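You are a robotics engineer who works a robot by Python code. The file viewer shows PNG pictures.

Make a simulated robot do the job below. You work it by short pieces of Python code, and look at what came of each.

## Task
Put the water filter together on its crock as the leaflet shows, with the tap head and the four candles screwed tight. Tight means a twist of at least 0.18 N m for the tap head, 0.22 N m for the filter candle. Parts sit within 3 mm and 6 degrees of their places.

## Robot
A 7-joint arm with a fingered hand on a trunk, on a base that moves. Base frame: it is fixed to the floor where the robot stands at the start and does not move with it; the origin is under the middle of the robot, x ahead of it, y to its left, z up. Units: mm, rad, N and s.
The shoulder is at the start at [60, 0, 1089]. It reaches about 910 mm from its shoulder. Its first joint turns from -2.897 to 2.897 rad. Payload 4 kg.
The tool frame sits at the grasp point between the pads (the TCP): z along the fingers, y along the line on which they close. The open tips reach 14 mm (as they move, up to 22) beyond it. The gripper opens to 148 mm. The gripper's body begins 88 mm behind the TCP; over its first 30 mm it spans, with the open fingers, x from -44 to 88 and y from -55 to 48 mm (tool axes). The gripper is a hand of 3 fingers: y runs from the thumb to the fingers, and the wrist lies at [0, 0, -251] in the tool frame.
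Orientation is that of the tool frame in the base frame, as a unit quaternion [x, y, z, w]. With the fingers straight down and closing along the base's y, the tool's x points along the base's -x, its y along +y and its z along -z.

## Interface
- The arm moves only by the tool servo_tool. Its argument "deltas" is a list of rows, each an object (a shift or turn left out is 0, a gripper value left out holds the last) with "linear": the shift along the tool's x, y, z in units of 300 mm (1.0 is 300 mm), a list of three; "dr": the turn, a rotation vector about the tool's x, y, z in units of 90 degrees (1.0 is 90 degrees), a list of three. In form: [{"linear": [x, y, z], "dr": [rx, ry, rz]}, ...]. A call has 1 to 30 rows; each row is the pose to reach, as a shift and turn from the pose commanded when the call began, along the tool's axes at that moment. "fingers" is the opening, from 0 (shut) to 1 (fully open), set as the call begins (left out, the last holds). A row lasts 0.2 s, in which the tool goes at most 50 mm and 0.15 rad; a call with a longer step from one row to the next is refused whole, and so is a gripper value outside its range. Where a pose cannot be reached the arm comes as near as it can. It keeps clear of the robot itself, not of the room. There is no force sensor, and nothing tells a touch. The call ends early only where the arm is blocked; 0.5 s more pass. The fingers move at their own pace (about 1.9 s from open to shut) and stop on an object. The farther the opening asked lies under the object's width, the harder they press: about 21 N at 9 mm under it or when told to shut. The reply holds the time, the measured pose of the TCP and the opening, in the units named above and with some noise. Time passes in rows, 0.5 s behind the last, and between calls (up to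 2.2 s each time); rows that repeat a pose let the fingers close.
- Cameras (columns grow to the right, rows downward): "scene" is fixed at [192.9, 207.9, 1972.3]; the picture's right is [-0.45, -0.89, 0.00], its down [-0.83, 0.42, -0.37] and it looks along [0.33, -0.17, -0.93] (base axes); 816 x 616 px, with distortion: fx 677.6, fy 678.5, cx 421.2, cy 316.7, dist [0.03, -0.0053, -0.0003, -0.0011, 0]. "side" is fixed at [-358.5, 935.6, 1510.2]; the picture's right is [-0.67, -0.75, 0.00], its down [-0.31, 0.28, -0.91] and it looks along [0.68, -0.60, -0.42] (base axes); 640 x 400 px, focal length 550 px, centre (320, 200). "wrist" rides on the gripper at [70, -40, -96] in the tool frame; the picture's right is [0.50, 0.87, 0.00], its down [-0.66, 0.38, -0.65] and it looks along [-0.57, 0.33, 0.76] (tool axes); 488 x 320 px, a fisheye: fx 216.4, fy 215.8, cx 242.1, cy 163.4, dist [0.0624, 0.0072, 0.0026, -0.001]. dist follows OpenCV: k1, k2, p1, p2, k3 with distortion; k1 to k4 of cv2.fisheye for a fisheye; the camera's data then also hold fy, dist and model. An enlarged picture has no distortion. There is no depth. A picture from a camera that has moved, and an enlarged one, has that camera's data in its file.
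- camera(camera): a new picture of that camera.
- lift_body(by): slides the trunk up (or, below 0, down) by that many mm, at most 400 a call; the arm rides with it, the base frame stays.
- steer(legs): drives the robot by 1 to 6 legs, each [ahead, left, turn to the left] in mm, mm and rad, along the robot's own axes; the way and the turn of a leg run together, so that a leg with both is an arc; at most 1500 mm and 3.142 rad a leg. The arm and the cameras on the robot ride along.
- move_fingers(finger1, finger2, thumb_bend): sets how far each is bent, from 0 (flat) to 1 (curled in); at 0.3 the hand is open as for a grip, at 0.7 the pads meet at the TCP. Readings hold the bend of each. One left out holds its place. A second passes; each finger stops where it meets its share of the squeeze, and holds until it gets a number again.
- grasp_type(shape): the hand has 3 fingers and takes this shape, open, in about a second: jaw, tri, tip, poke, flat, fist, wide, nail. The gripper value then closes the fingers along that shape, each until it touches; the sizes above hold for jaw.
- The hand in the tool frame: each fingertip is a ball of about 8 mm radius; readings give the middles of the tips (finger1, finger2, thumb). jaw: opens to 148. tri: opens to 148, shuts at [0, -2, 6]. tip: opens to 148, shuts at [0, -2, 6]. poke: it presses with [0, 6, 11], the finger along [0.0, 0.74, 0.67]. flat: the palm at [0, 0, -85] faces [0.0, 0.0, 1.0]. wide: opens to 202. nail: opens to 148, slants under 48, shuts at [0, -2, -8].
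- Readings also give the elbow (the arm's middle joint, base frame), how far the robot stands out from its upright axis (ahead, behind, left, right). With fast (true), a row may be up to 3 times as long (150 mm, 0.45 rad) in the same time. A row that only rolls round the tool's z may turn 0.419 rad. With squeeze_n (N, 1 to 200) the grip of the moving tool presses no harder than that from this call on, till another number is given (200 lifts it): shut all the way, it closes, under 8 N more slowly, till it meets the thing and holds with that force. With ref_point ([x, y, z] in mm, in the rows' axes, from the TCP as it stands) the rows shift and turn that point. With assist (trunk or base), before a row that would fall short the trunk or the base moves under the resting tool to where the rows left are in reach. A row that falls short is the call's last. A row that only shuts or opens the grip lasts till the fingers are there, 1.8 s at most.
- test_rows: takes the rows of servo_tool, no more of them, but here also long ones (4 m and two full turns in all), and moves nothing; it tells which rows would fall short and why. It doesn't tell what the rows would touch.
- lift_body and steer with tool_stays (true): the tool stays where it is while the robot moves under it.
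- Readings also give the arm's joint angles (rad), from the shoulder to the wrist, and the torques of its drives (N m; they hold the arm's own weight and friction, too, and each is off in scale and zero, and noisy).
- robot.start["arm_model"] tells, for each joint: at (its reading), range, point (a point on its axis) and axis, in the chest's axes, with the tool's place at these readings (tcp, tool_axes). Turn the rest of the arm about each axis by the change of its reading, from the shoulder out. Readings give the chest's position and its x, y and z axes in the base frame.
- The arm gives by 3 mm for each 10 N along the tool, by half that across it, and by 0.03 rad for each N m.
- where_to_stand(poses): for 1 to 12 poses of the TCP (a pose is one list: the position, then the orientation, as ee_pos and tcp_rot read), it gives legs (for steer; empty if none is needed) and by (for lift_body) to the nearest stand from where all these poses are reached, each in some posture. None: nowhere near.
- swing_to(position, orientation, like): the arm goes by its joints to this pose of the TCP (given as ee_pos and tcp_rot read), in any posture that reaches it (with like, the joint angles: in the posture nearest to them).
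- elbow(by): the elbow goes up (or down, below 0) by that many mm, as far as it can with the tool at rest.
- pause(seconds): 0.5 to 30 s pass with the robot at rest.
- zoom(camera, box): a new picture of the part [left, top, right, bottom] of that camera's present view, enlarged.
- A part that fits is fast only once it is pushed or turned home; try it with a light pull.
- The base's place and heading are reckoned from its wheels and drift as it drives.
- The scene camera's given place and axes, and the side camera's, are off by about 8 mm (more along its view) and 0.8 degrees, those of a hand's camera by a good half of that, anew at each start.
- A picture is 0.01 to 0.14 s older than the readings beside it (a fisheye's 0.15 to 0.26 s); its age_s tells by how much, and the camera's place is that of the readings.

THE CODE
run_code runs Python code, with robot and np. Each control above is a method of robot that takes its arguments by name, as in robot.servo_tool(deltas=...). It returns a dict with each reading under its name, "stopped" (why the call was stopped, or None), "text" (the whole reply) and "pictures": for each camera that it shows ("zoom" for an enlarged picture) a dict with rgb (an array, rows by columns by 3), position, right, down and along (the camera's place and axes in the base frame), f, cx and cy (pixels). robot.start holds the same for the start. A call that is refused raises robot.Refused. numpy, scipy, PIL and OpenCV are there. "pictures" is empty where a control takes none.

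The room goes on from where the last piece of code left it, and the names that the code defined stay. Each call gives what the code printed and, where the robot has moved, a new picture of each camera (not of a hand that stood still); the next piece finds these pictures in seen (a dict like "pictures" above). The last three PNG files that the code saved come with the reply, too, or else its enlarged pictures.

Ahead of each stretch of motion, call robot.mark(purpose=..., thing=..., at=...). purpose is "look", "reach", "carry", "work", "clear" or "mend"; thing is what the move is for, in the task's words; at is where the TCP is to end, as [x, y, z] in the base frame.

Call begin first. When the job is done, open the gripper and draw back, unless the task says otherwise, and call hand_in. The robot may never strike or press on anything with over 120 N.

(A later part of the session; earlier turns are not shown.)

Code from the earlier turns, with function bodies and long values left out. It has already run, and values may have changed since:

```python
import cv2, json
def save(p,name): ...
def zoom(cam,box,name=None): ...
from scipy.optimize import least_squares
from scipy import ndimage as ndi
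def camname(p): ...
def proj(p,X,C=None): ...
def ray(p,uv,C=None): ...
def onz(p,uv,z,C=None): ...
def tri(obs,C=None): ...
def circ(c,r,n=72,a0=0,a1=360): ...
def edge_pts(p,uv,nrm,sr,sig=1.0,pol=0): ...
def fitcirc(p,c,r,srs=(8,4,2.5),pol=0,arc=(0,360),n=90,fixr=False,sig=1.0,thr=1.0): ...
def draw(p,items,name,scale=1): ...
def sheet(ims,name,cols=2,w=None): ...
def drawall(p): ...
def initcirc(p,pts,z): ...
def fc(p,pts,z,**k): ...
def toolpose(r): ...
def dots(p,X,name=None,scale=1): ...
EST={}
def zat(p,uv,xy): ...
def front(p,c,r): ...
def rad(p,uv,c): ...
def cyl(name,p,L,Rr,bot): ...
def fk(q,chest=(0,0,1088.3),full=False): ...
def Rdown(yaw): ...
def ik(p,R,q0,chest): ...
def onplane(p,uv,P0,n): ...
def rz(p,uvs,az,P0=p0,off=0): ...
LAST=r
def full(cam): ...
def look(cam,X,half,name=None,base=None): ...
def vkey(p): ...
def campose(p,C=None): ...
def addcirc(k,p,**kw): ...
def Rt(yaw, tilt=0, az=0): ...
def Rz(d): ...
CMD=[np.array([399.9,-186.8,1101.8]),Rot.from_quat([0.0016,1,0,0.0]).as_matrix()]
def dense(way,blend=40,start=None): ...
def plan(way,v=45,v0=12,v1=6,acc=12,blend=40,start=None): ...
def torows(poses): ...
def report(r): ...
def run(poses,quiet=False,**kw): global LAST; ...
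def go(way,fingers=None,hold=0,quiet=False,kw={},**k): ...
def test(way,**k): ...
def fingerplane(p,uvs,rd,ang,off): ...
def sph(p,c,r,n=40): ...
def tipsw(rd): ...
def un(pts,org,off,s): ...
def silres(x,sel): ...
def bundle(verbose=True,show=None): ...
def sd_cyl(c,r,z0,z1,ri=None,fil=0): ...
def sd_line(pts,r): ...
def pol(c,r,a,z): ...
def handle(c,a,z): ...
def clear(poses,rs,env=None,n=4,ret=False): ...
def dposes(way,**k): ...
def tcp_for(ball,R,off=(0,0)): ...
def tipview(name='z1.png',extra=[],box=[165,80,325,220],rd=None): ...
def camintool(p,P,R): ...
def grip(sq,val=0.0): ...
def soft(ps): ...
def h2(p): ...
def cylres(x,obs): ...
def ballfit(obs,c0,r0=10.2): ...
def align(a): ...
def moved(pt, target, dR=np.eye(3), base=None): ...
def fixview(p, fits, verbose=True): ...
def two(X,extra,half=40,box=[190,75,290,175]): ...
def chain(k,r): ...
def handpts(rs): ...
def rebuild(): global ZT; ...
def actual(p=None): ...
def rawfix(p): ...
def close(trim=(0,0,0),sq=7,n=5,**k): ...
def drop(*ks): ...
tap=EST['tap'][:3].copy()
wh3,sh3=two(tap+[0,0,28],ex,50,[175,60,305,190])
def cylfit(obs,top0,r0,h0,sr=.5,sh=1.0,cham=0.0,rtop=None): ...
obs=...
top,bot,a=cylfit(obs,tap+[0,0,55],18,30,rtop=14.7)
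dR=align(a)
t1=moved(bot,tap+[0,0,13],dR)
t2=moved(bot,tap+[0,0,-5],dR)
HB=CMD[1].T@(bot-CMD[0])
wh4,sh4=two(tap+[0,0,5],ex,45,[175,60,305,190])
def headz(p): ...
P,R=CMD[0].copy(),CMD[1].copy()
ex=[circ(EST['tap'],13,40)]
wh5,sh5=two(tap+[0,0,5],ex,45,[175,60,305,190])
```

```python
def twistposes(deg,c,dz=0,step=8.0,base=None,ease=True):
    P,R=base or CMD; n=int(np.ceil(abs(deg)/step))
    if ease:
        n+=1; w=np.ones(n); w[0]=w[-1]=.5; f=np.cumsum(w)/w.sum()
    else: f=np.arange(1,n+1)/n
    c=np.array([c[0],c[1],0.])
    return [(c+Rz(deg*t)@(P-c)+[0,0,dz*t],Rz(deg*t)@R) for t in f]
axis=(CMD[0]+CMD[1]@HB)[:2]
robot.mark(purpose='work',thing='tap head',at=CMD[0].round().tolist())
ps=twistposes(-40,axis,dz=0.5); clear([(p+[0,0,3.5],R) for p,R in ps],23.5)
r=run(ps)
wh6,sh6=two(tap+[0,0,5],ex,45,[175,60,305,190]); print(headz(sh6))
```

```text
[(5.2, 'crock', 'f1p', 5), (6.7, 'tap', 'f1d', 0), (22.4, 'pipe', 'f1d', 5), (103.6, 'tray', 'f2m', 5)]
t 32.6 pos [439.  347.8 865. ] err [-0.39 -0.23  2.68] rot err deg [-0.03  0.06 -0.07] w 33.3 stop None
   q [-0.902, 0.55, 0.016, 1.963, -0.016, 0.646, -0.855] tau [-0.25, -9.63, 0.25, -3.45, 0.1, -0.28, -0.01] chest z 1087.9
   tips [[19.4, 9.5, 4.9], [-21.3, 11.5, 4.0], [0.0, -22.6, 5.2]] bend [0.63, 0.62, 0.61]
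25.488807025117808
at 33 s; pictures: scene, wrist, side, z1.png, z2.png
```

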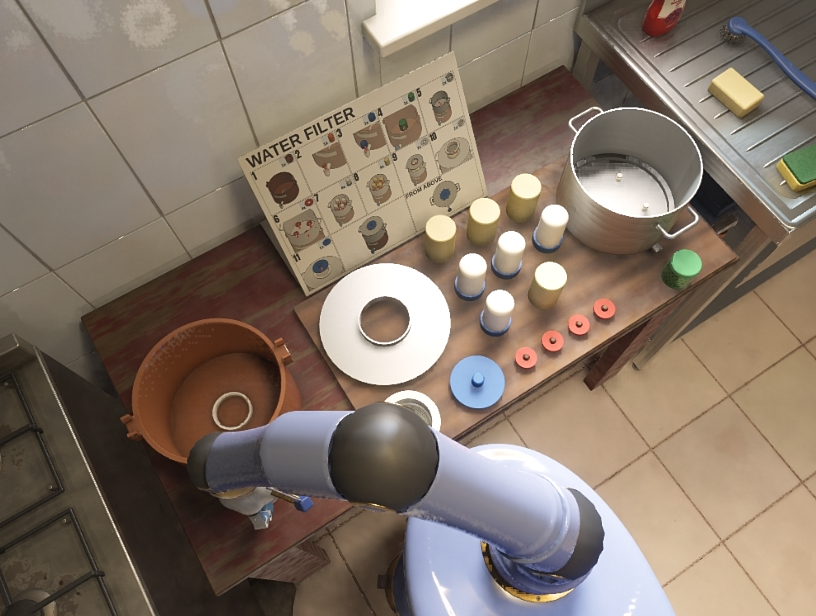

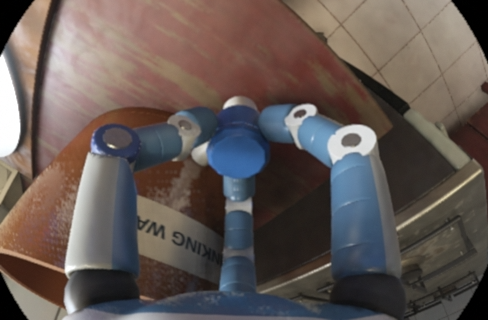

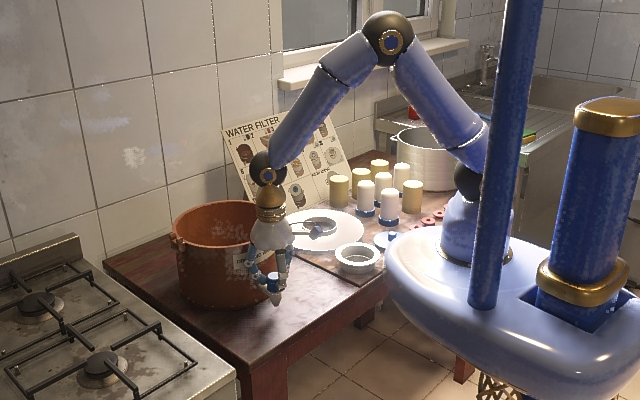

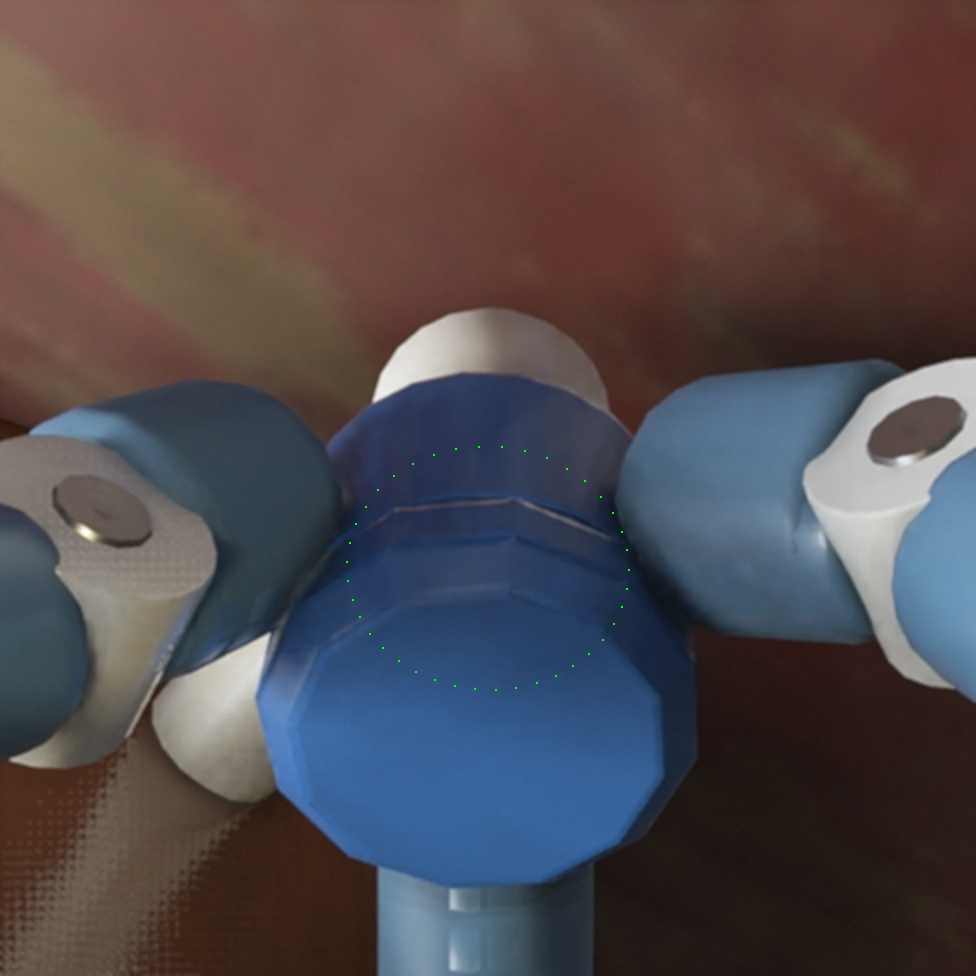

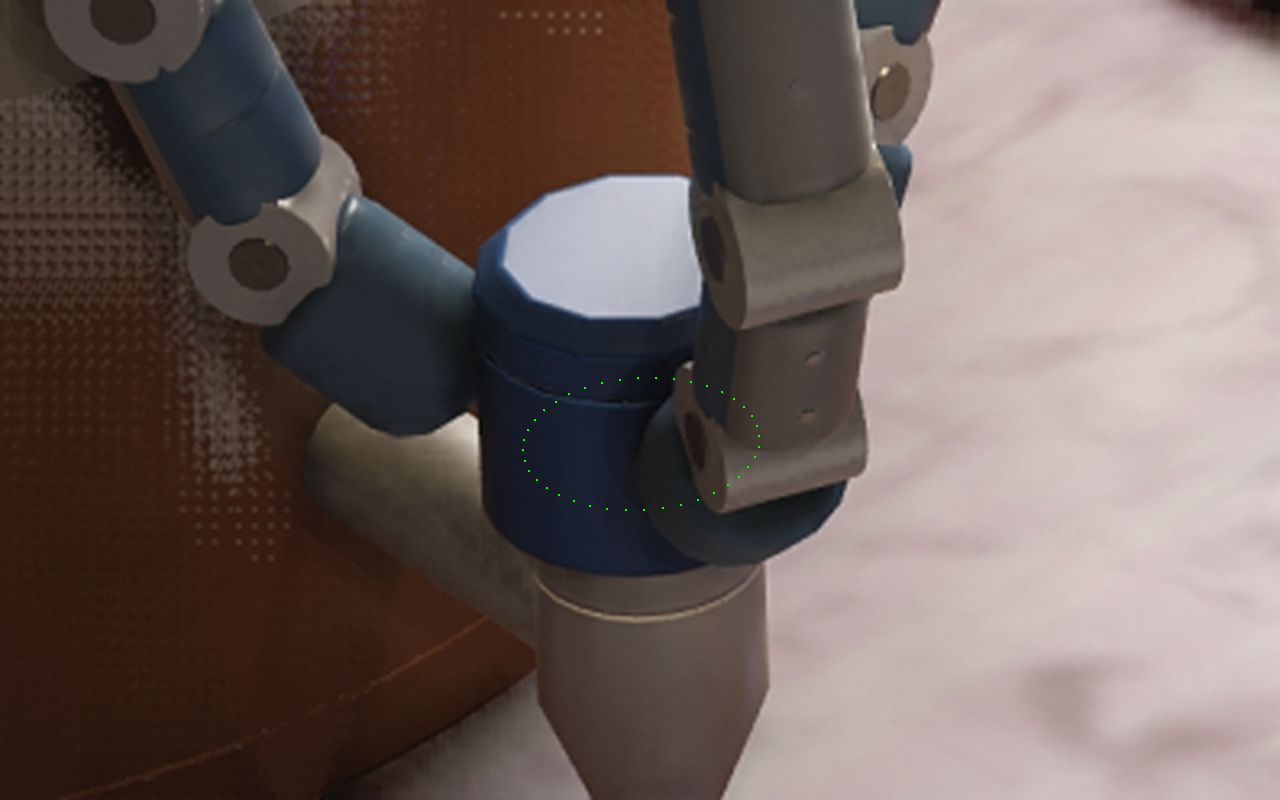

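```python
def headbot(p,dbg=False):
    im=cv2.GaussianBlur(p['rgb'].astype(np.float32),(0,0),1.0); out=[]
    az=np.degrees(np.arctan2(*(campose(p)[0][:2]-tap[:2])[::-1]))
    for da in (-45,-30,-15,0,15,30,45):
        zs=np.arange(0,-20,-.1); X=np.array([pol(tap,17.7,az+da,tap[2]+z) for z in zs]); uv=proj(p,X)
        v=ndi.map_coordinates(im[...,2]-im[...,0],[uv[:,1],uv[:,0]],order=1); g=-np.gradient(ndi.gaussian_filter1d(v,2))
        j=np.argmax(g); out.append((round(zs[j],1),round(float(g[j]),1)))
    if dbg: print(out)
    good=[z for z,g in out if g>.7*max(g for z,g in out)]
    return round(float(np.median(good)),2)
for p in (sh4,sh5,sh6): print(headbot(p,True))
def simq(poses,q=None,chest=None):
    q=np.array(q if q is not None else LAST['joint angles']); chest=chest if chest is not None else LAST['chest position']; Q=[]
    for p,R in poses:
        q,e=ik(p,R,q,chest); Q.append(np.r_[q,e])
    Q=np.array(Q); print('q min',Q.min(0)[:7],'\nq max',Q.max(0),'\nmax step',np.abs(np.diff(Q[:,:7],axis=0)).max(0)); return Q
def tiltgrip(theta,ztop,tilt=20):
    R=Rz(theta)@Rt(-27.5,tilt,182.5); c=np.array([axis[0]+.3,axis[1]+.3,ztop-15.5])
    return c-R@np.array([0,0,10.5]),R
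print(axis,tap)
ztop=tap[2]+24.7
for rr in (23.5,30.5):
    for th in (82,0,-82): clear([tiltgrip(th,ztop)],rr,n=3)
start=tiltgrip(80,ztop)
way=[(*tiltgrip(55,ztop,8),),start]
clear(dposes(way),30.5)
ps=plan(way,v=40,v0=15,v1=10); stroke=twistposes(-160,axis,dz=-1.7,base=start); print(len(ps),len(stroke))
Q=simq(ps+stroke); print(Q[::3])
print(robot.test_rows(deltas=torows(ps+stroke[:30-len(ps)]))['text'])
```

```text
[(np.float64(-3.8), 2.4), (np.float64(-3.7), 2.9), (np.float64(-3.6), 3.2), (np.float64(-3.5), 3.5), (np.float64(-3.5), 3.9), (np.float64(-3.4), 3.2), (np.float64(-3.4), 3.3)]
-3.5
[(np.float64(-5.0), 2.2), (np.float64(-5.0), 2.8), (np.float64(-5.0), 3.2), (np.float64(-5.0), 3.6), (np.float64(-5.0), 3.5), (np.float64(-4.9), 3.0), (np.float64(-5.0), 3.2)]
-5.0
[(np.float64(-5.2), 2.6), (np.float64(-5.2), 2.9), (np.float64(-5.2), 3.0), (np.float64(-5.3), 3.1), (np.float64(-5.3), 2.7), (np.float64(-6.4), 1.5), (np.float64(-7.9), 1.9)]
-5.2
[440.92 348.13] [440.92 348.13 842.7 ]
[(3.5, 'tap', 'f0d', 0), (8.1, 'crock', 'f2p', 0), (15.4, 'pipe', 'f2d', 0)]
[(3.3, 'tap', 'f2d', 0), (7.2, 'crock', 'f1p', 0), (20.8, 'pipe', 'f2d', 0)]
[(3.4, 'tap', 'f2d', 0), (7.0, 'crock', 'box', 0), (15.2, 'pipe', 'f0d', 0)]
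[(6.6, 'crock', 'f2p', 0), (9.9, 'tap', 'f0d', 0), (16.6, 'pipe', 'f2d', 0)]
[(1.9, 'crock', 'f1d', 0), (9.5, 'tap', 'f2d', 0), (24.8, 'pipe', 'f2d', 0)]
[(7.0, 'crock', 'box', 0), (9.7, 'tap', 'f2d', 0), (16.4, 'pipe', 'f0d', 0)]
[(3.2, 'crock', 'f1p', 0), (9.9, 'tap', 'f0d', 60), (17.1, 'pipe', 'f2d', 60), (96.2, 'tray', 'f2p', 54)]
9 21
q min [-1.86  0.43 -1.06  1.73 -0.14  0.06 -1.6 ] 
q max [-0.32  1.05  0.52  2.31  0.67  1.12  0.8   0.  ] 
max step [0.18 0.05 0.16 0.05 0.07 0.08 0.13]
[[-0.89  0.54  0.03  1.99 -0.03  0.59 -0.9   0.  ]
 [-0.76  0.48  0.14  2.14 -0.08  0.36 -1.16  0.  ]
 [-0.45  0.49  0.41  2.23 -0.11  0.2  -1.49  0.  ]
 [-0.38  0.49  0.46  2.27 -0.11  0.14 -1.54  0.  ]
 [-0.86  0.43  0.04  2.31  0.08  0.06 -1.18  0.  ]
 [-1.38  0.48 -0.43  2.28  0.26  0.11 -0.8   0.  ]
 [-1.71  0.61 -0.74  2.19  0.38  0.29 -0.41  0.  ]
 [-1.84  0.77 -0.9   2.07  0.48  0.53 -0.04  0.  ]
 [-1.85  0.91 -0.99  1.92  0.55  0.78  0.31  0.  ]
 [-1.8   1.01 -1.04  1.79  0.63  1.01  0.64  0.  ]]
every row is in reach
fingertips at the last pose, as now bent (base frame): [[456.0, 364.0, 851.0], [446.0, 328.0, 865.0], [420.0, 355.0, 852.0]]
at 33 s; pictures: scene, wrist, side
```

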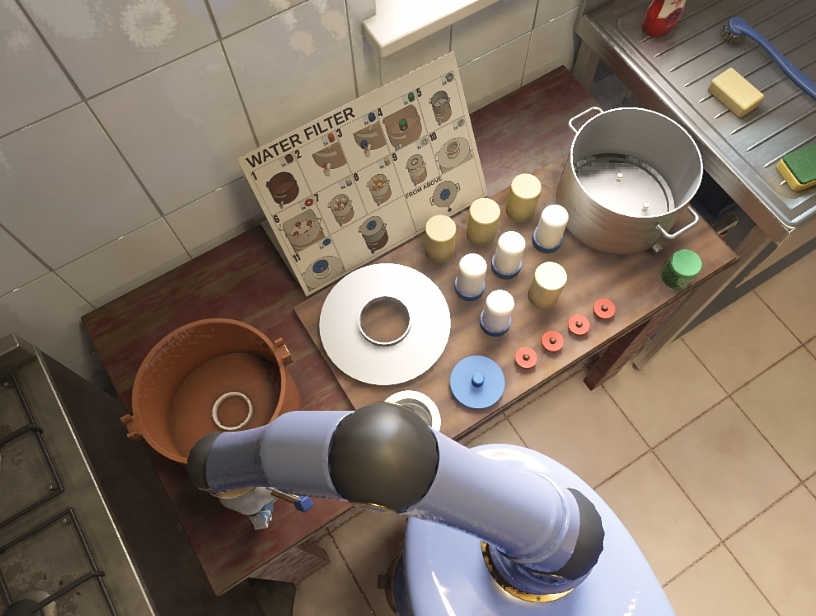

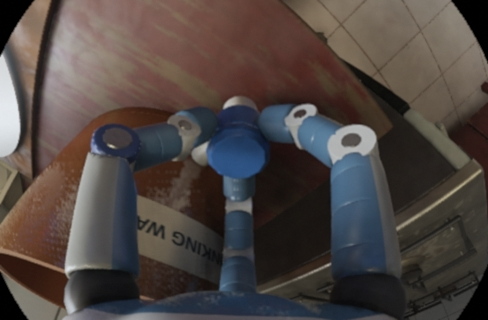

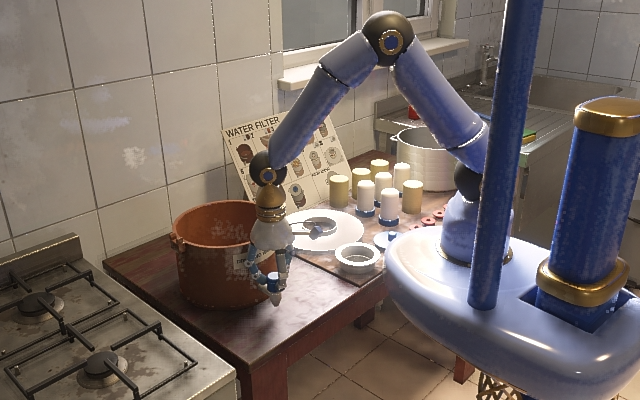

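```python
P,R=CMD[0].copy(),CMD[1].copy()
ps=[(P+[0,0,1.5],R)]+plan(way,v=42,v0=6,v1=10,start=(P+[0,0,1.5],R))
r=run(ps,fingers=43/148)
r=grip(9)
r=run(twistposes(-160,axis,dz=-1.6))
wh7,sh7=two(tap+[0,0,5],ex,45,[175,60,305,190]); print(headbot(sh7,True))
```

```text
t 35.0 pos [439.8 345.6 861.5] err [-0.95  0.73 -0.27] rot err deg [-0.12 -0.38 -0.01] w 43.8 stop None
   q [-0.346, 0.504, 0.501, 2.255, -0.124, 0.159, -1.613] tau [0.6, -10.76, 1.86, -3.61, 0.06, -0.16, -0.05] chest z 1087.8
   tips [[26.5, 14.5, 6.5], [-24.3, 13.7, 6.3], [-0.9, -29.3, 5.0]] bend [0.58, 0.59, 0.58]
t 36.2 pos [440.2 345.3 861.5] err [-0.55  0.43 -0.27] rot err deg [-0.12 -0.38 -0.01] w 34.0 stop None
   q [-0.346, 0.504, 0.499, 2.255, -0.124, 0.161, -1.613] tau [0.84, -11.27, 1.71, -3.46, 0.0, -0.11, -0.04] chest z 1087.8
   tips [[20.5, 12.0, 5.4], [-22.0, 13.6, 6.2], [0.1, -22.1, 5.5]] bend [0.62, 0.6, 0.61]
t 40.8 pos [440.7 349.8 859.3] err [ 0.74 -1.45 -0.87] rot err deg [0.24 0.06 0.08] w 34.1 stop None
   q [-1.785, 1.087, -1.11, 1.731, 0.726, 1.141, 0.756] tau [0.24, -13.4, -6.45, -2.94, -0.63, -0.22, 0.02] chest z 1090.5
   tips [[20.0, 10.9, 4.9], [-22.5, 11.5, 5.6], [0.1, -22.1, 5.5]] bend [0.62, 0.61, 0.61]
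[(np.float64(-6.3), 2.3), (np.float64(-6.3), 2.3), (np.float64(-6.4), 2.2), (np.float64(-8.8), 0.8), (np.float64(-1.6), 2.3), (np.float64(-15.6), 2.1), (np.float64(-16.6), 3.2)]
-6.3
at 41 s; pictures: scene, wrist, side, z1.png, z2.png
```

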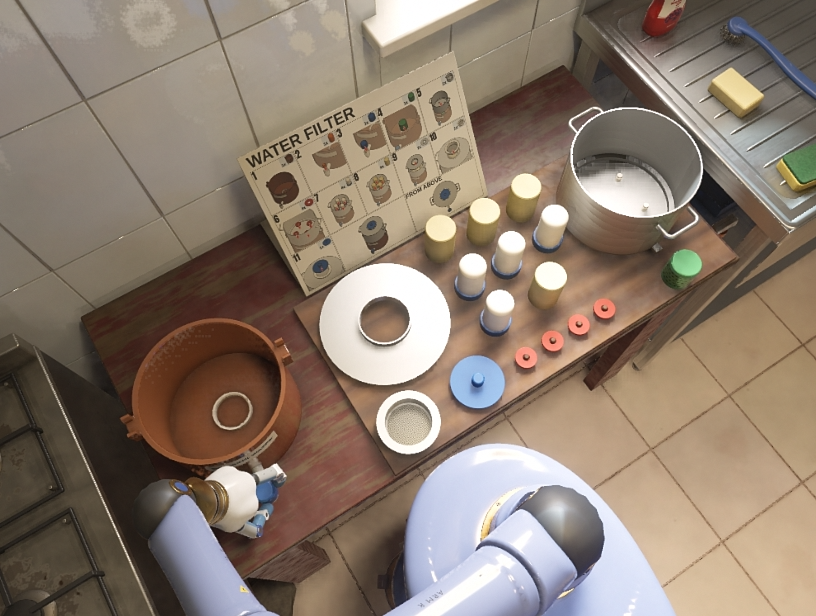

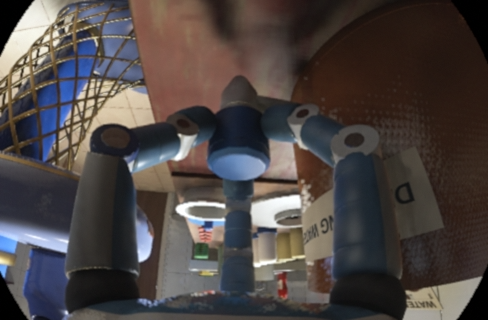

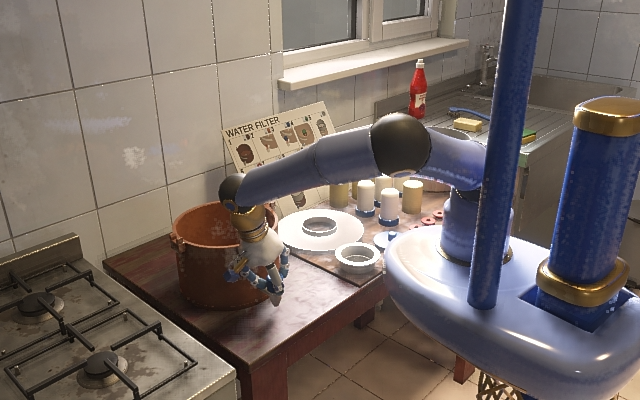

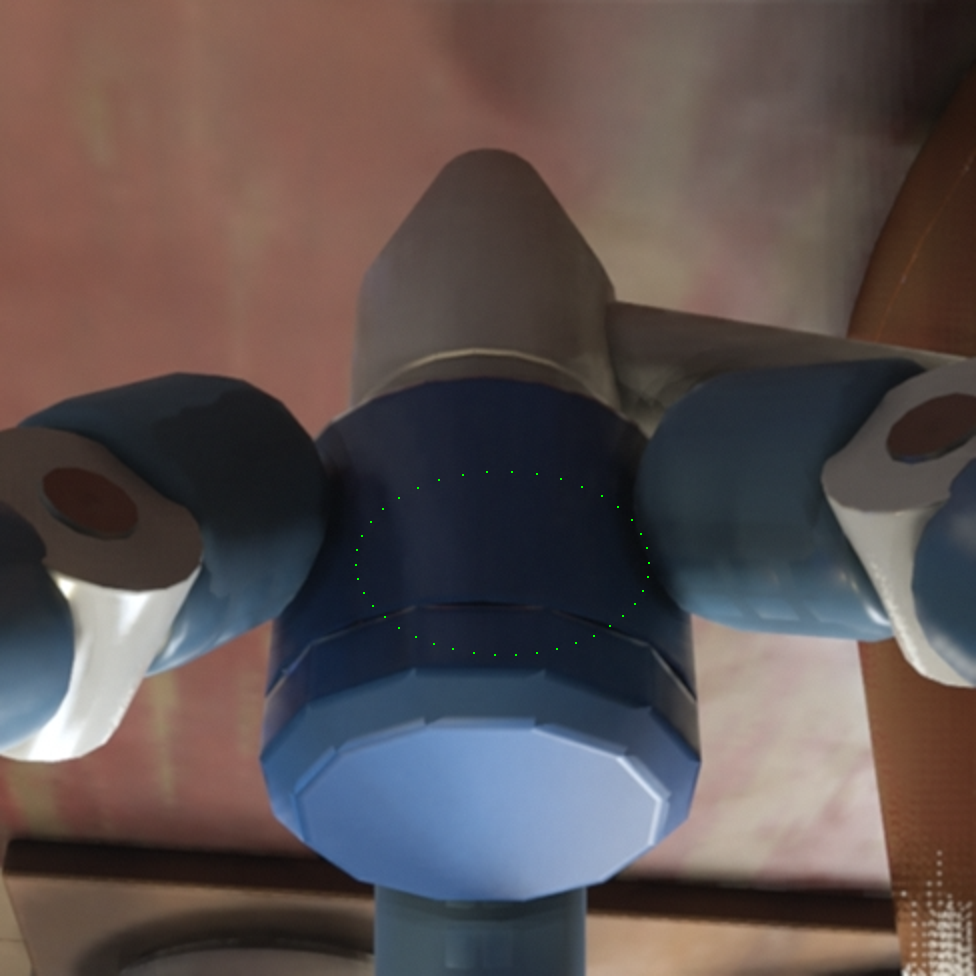

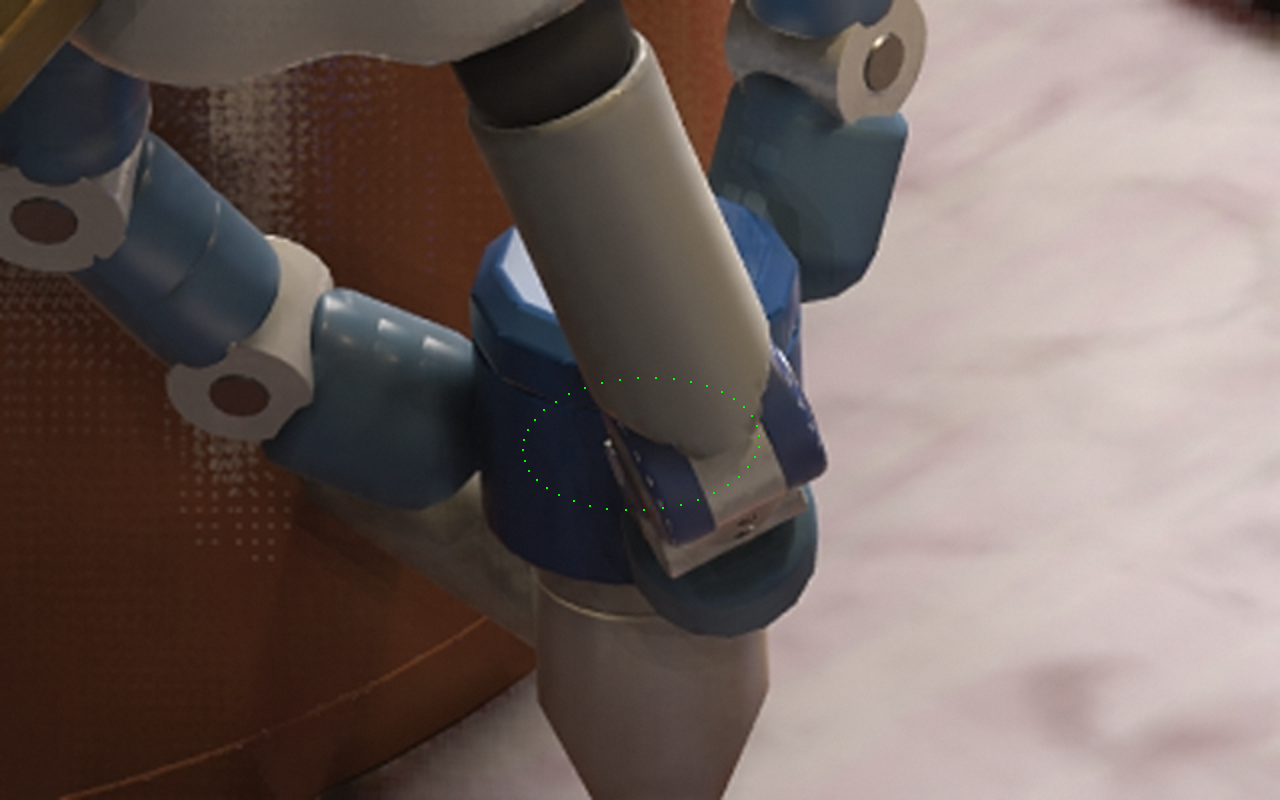

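```python
def sidehead():
    p=look('side',tap+[0,0,5],45); im=cv2.GaussianBlur(p['rgb'].astype(np.float32),(0,0),1.0); out=[]
    az=np.degrees(np.arctan2(*(campose(p)[0][:2]-tap[:2])[::-1]))
    for da in (-50,-40,-30,-20):
        zs=np.arange(-3,-18,-.05); X=np.array([pol(tap,17.7,az+da,tap[2]+z) for z in zs]); uv=proj(p,X)
        v=ndi.map_coordinates(im[...,2]-im[...,0],[uv[:,1],uv[:,0]],order=1); out.append(zs[np.argmax(-np.gradient(ndi.gaussian_filter1d(v,4)))])
    return float(np.median(out)),p
def tapstroke(sq=9):
    P,R=CMD[0].copy(),CMD[1].copy()
    run([(P,R)]+twistposes(160,axis),fingers=43/148,quiet=True)
    run([(CMD[0].copy(),CMD[1].copy())],fingers=0.0,squeeze_n=sq,quiet=True)
    r=run(twistposes(-160,axis,dz=-1.1)); z,p=sidehead(); print('head on by',z); return r,z,p
zprev=sidehead()[0]; print(zprev)
for i in range(2):
    r,z,p=tapstroke()
    if abs(r['joint torques'][6])>.1 or zprev-z<.8 or r['stopped']: break
    zprev=z
wh7,sh7=two(tap+[0,0,5],ex,45,[175,60,305,190])
```

```text
-6.299999999999988
t 52.6 pos [440.7 351.9 859.1] err [0.74 0.65 0.03] rot err deg [ 0.22 -0.1   0.1 ] w 31.3 stop None
   q [-1.798, 1.105, -1.129, 1.737, 0.752, 1.147, 0.738] tau [-0.34, -14.47, -6.36, -2.09, -0.77, 0.52, -0.02] chest z 1088.8
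   tips [[20.0, 10.9, 5.9], [-21.7, 11.7, 6.1], [0.3, -22.2, 6.0]] bend [0.62, 0.61, 0.61]
head on by -7.3499999999999845
t 64.1 pos [439.5 351.7 860. ] err [-0.46  0.45  2.03] rot err deg [-0.02 -0.   -0.02] w 32.7 stop None
   q [-1.805, 1.124, -1.15, 1.726, 0.768, 1.171, 0.731] tau [1.26, -13.06, -6.36, -2.04, -1.01, -0.13, 0.03] chest z 1088.8
   tips [[20.2, 11.4, 5.2], [-24.5, 13.1, 5.8], [0.3, -22.2, 5.2]] bend [0.62, 0.6, 0.62]
head on by -8.424999999999981
at 64 s; pictures: scene, wrist, side, z1.png, z2.png
```

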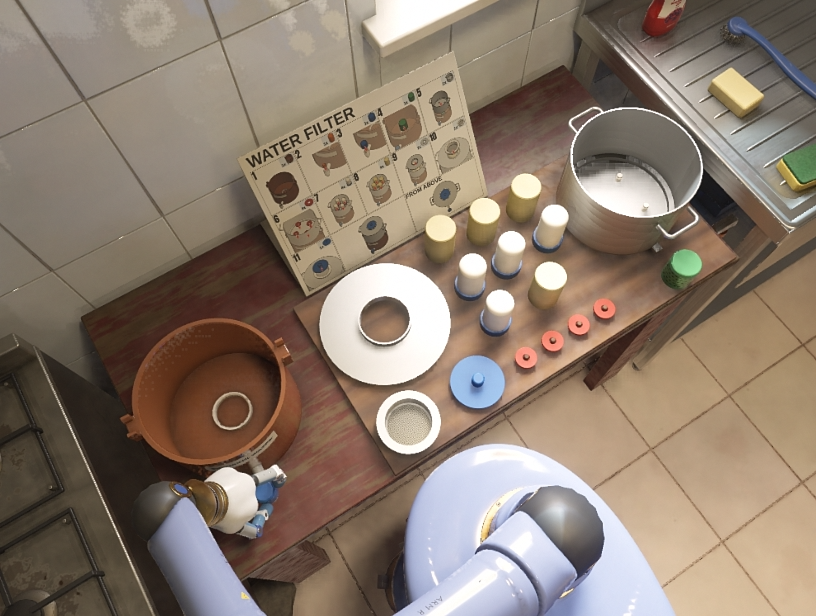

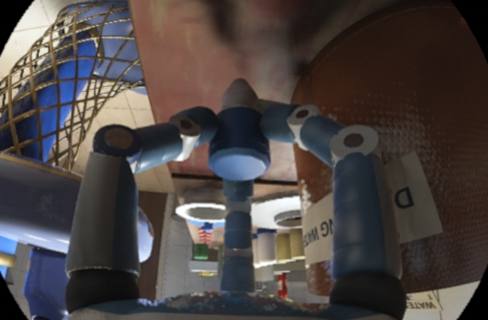

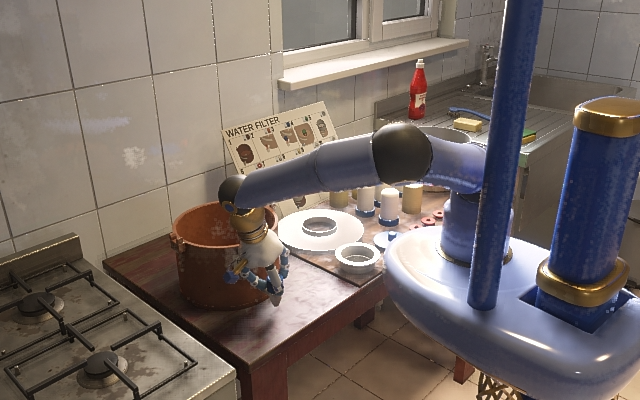

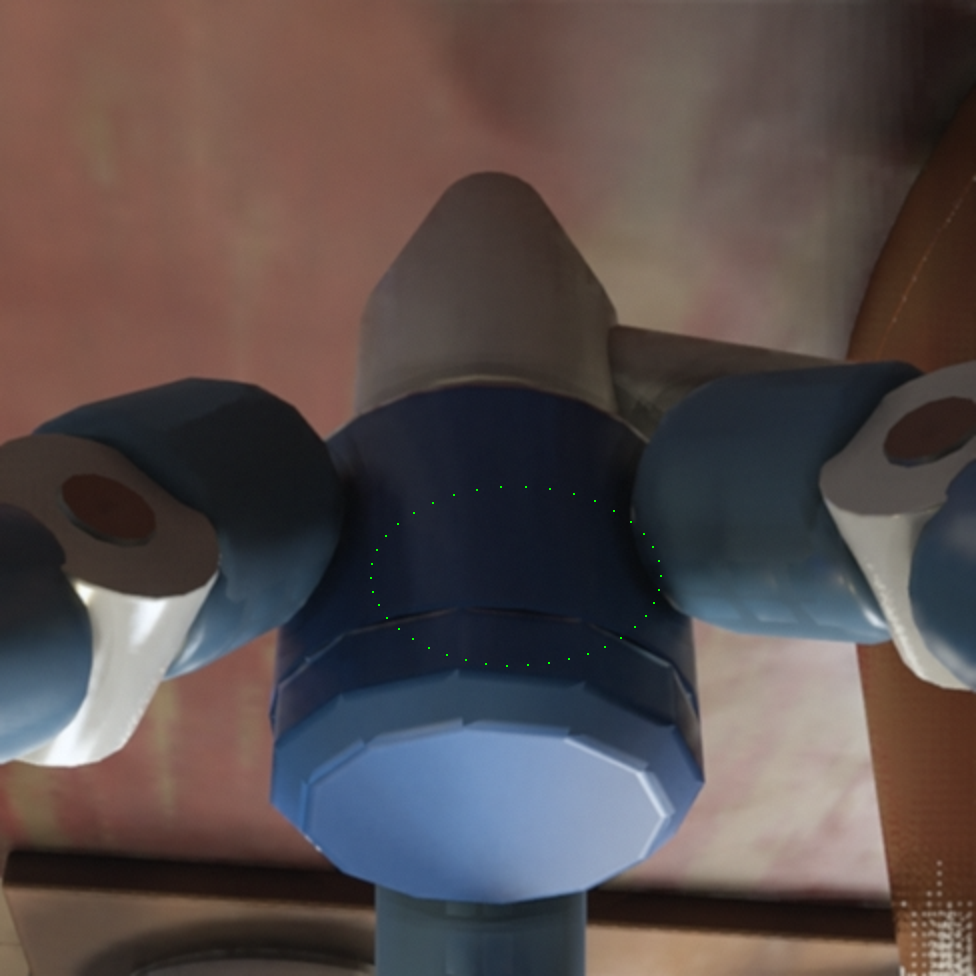

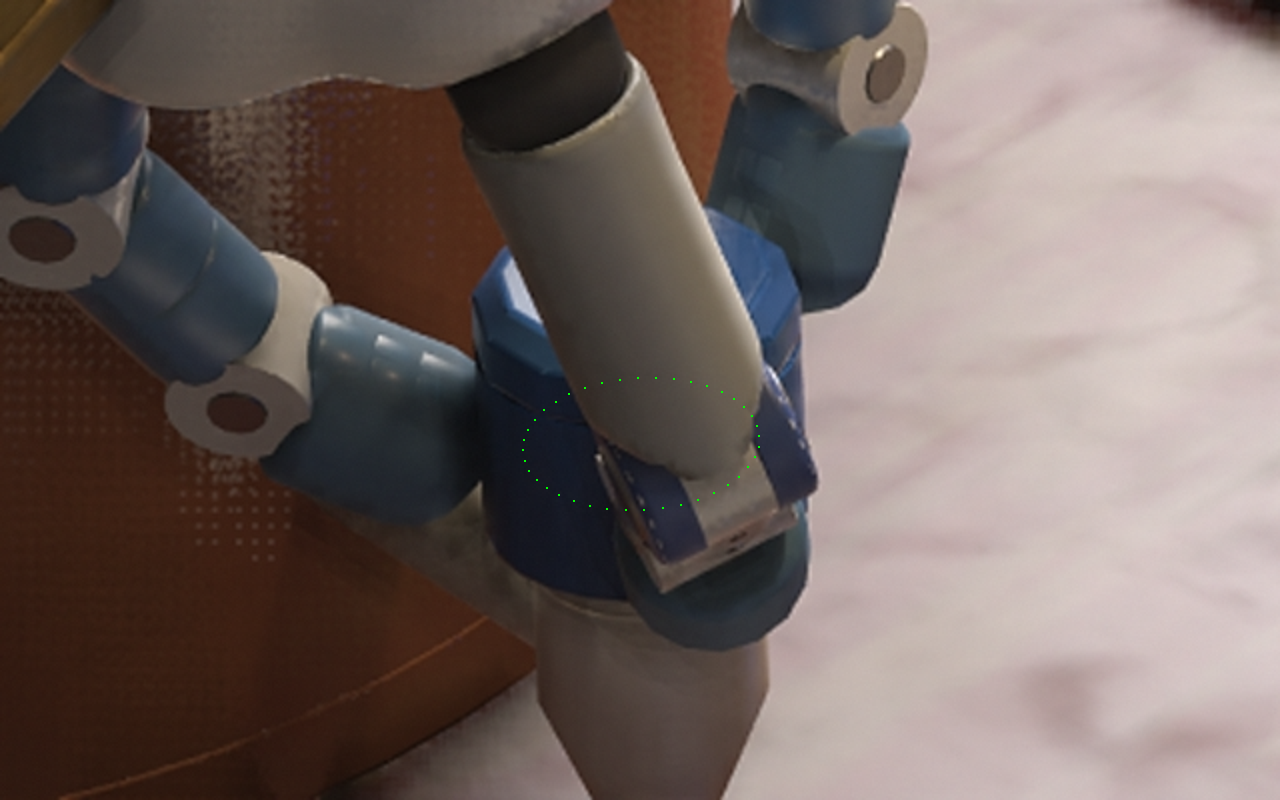

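```python
zprev=z
for i in range(2):
    r,z,p=tapstroke()
    if abs(r['joint torques'][6])>.1 or zprev-z<.8 or r['stopped']: break
    zprev=z
wh7,sh7=two(tap+[0,0,5],ex,45,[175,60,305,190])
```

```text
t 76.3 pos [439.7 350.8 856. ] err [-0.26 -0.45 -0.87] rot err deg [-0.11 -0.07 -0.01] w 32.7 stop None
   q [-1.796, 1.115, -1.131, 1.728, 0.756, 1.155, 0.744] tau [0.65, -14.62, -6.51, -3.85, -0.11, -0.67, 0.04] chest z 1089.2
   tips [[19.9, 12.3, 5.1], [-22.0, 11.6, 6.1], [0.3, -22.8, 4.8]] bend [0.62, 0.61, 0.62]
head on by -9.599999999999977
t 87.8 pos [440.  351.8 855.5] err [ 0.04  0.55 -0.27] rot err deg [ 0.1   0.22 -0.05] w 32.0 stop None
   q [-1.796, 1.126, -1.14, 1.724, 0.77, 1.166, 0.731] tau [0.92, -15.17, -7.13, -3.05, -0.79, -0.39, -0.02] chest z 1088.9
   tips [[19.7, 11.1, 5.3], [-23.8, 12.5, 5.5], [0.0, -22.2, 5.7]] bend [0.62, 0.6, 0.62]
head on by -10.699999999999973
at 88 s; pictures: scene, wrist, side, z1.png, z2.png
```

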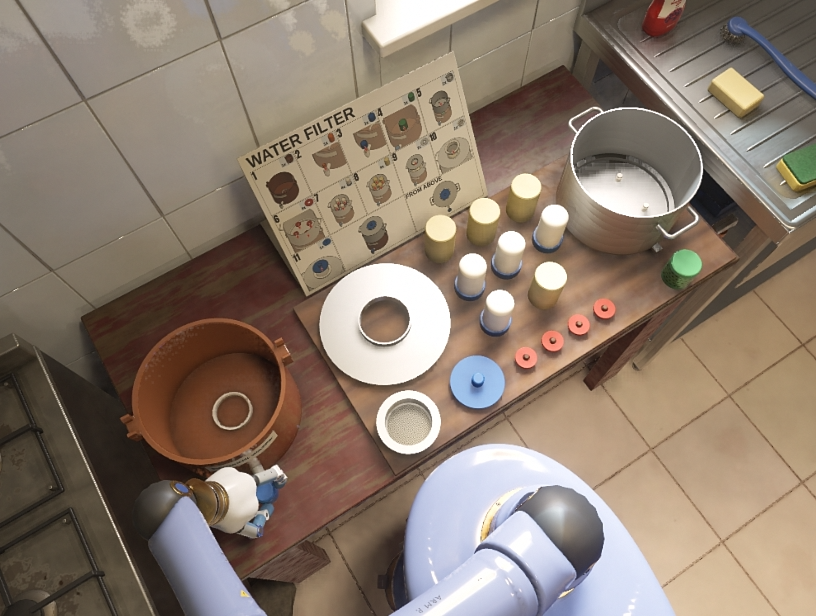

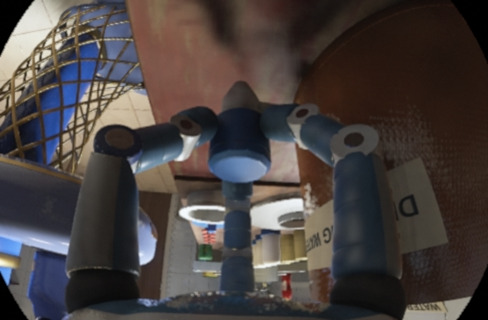

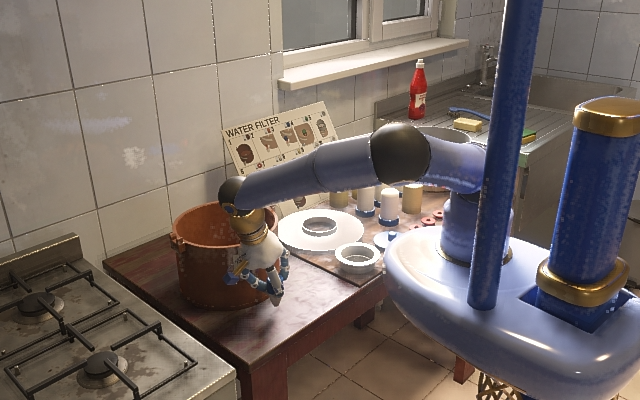

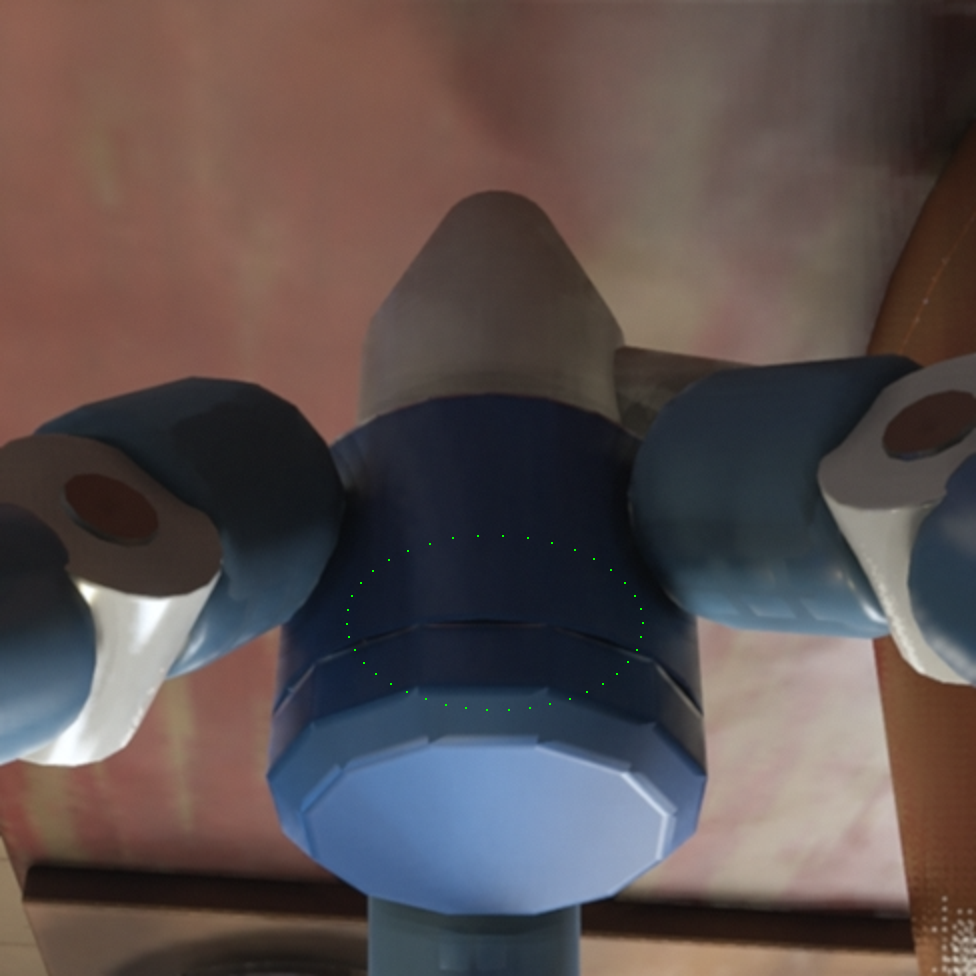

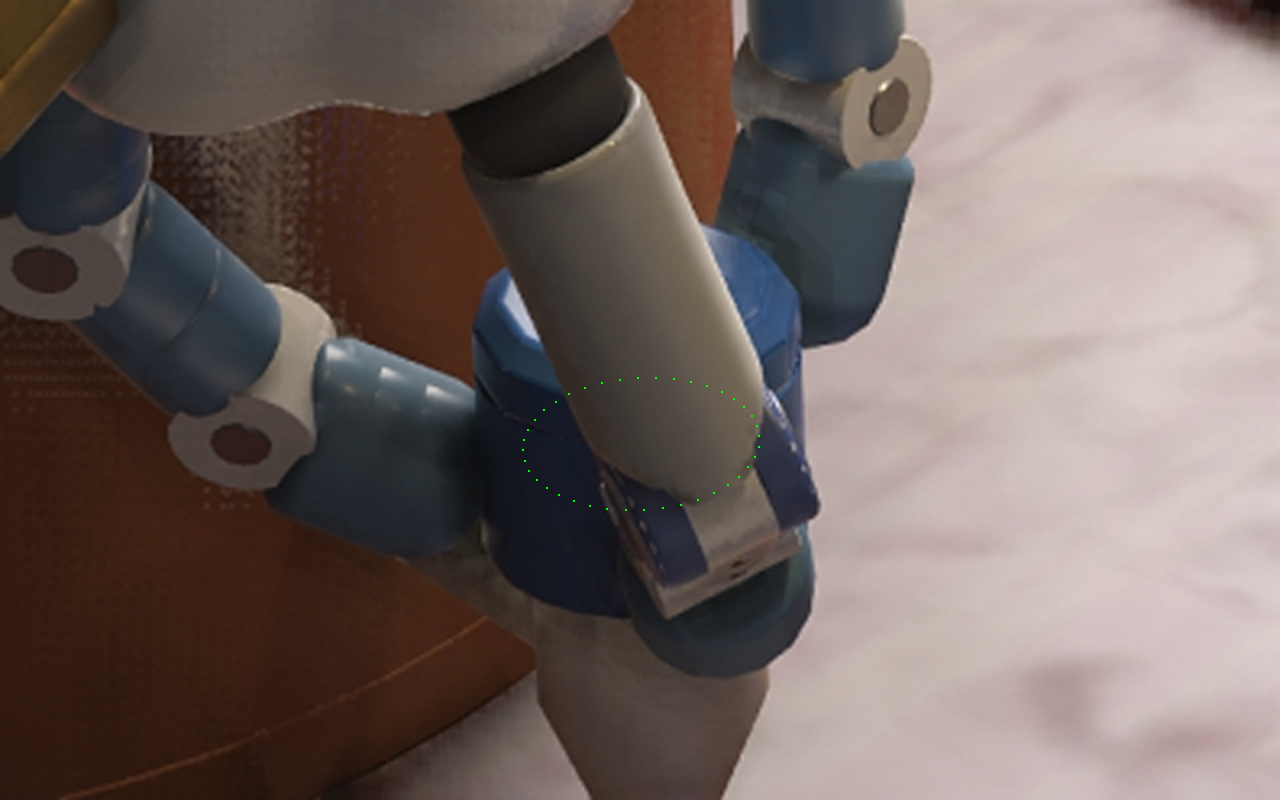

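```python
low=(CMD[0]-[0,0,4],CMD[1]); clear([low]+twistposes(160,axis,base=low),29.5,n=3)
zprev=z
for i in range(2):
    r,z,p=tapstroke()
    if abs(r['joint torques'][6])>.1 or zprev-z<.8 or r['stopped']: break
    zprev=z
wh7,sh7=two(tap+[0,0,5],ex,45,[175,60,305,190])
```

```text
[(2.7, 'crock', 'f1d', 11), (8.5, 'pipe', 'f0d', 0), (8.5, 'tap', 'f2d', 21)]
t 99.1 pos [440.5 351.  854.2] err [ 0.54 -0.25 -0.47] rot err deg [0.2  0.31 0.03] w 32.8 stop None
   q [-1.789, 1.114, -1.124, 1.73, 0.759, 1.15, 0.738] tau [0.97, -13.65, -6.55, -2.95, -0.56, -0.34, 0.03] chest z 1088.8
   tips [[19.9, 10.8, 5.0], [-21.6, 12.2, 6.0], [-0.2, -23.1, 5.1]] bend [0.62, 0.61, 0.61]
head on by -11.72499999999997
t 110.7 pos [439.8 352.7 853.9] err [-0.16  1.45  0.33] rot err deg [0.31 0.27 0.88] w 32.4 stop None
   q [-1.799, 1.119, -1.133, 1.731, 0.77, 1.148, 0.721] tau [1.61, -13.94, -6.93, -1.22, -0.99, 0.31, 0.21] chest z 1088.0
   tips [[20.0, 6.4, 4.6], [-23.0, 14.0, 6.8], [-0.8, -22.1, 4.7]] bend [0.63, 0.6, 0.62]
head on by -12.624999999999966
at 111 s; pictures: scene, wrist, side, z1.png, z2.png
```

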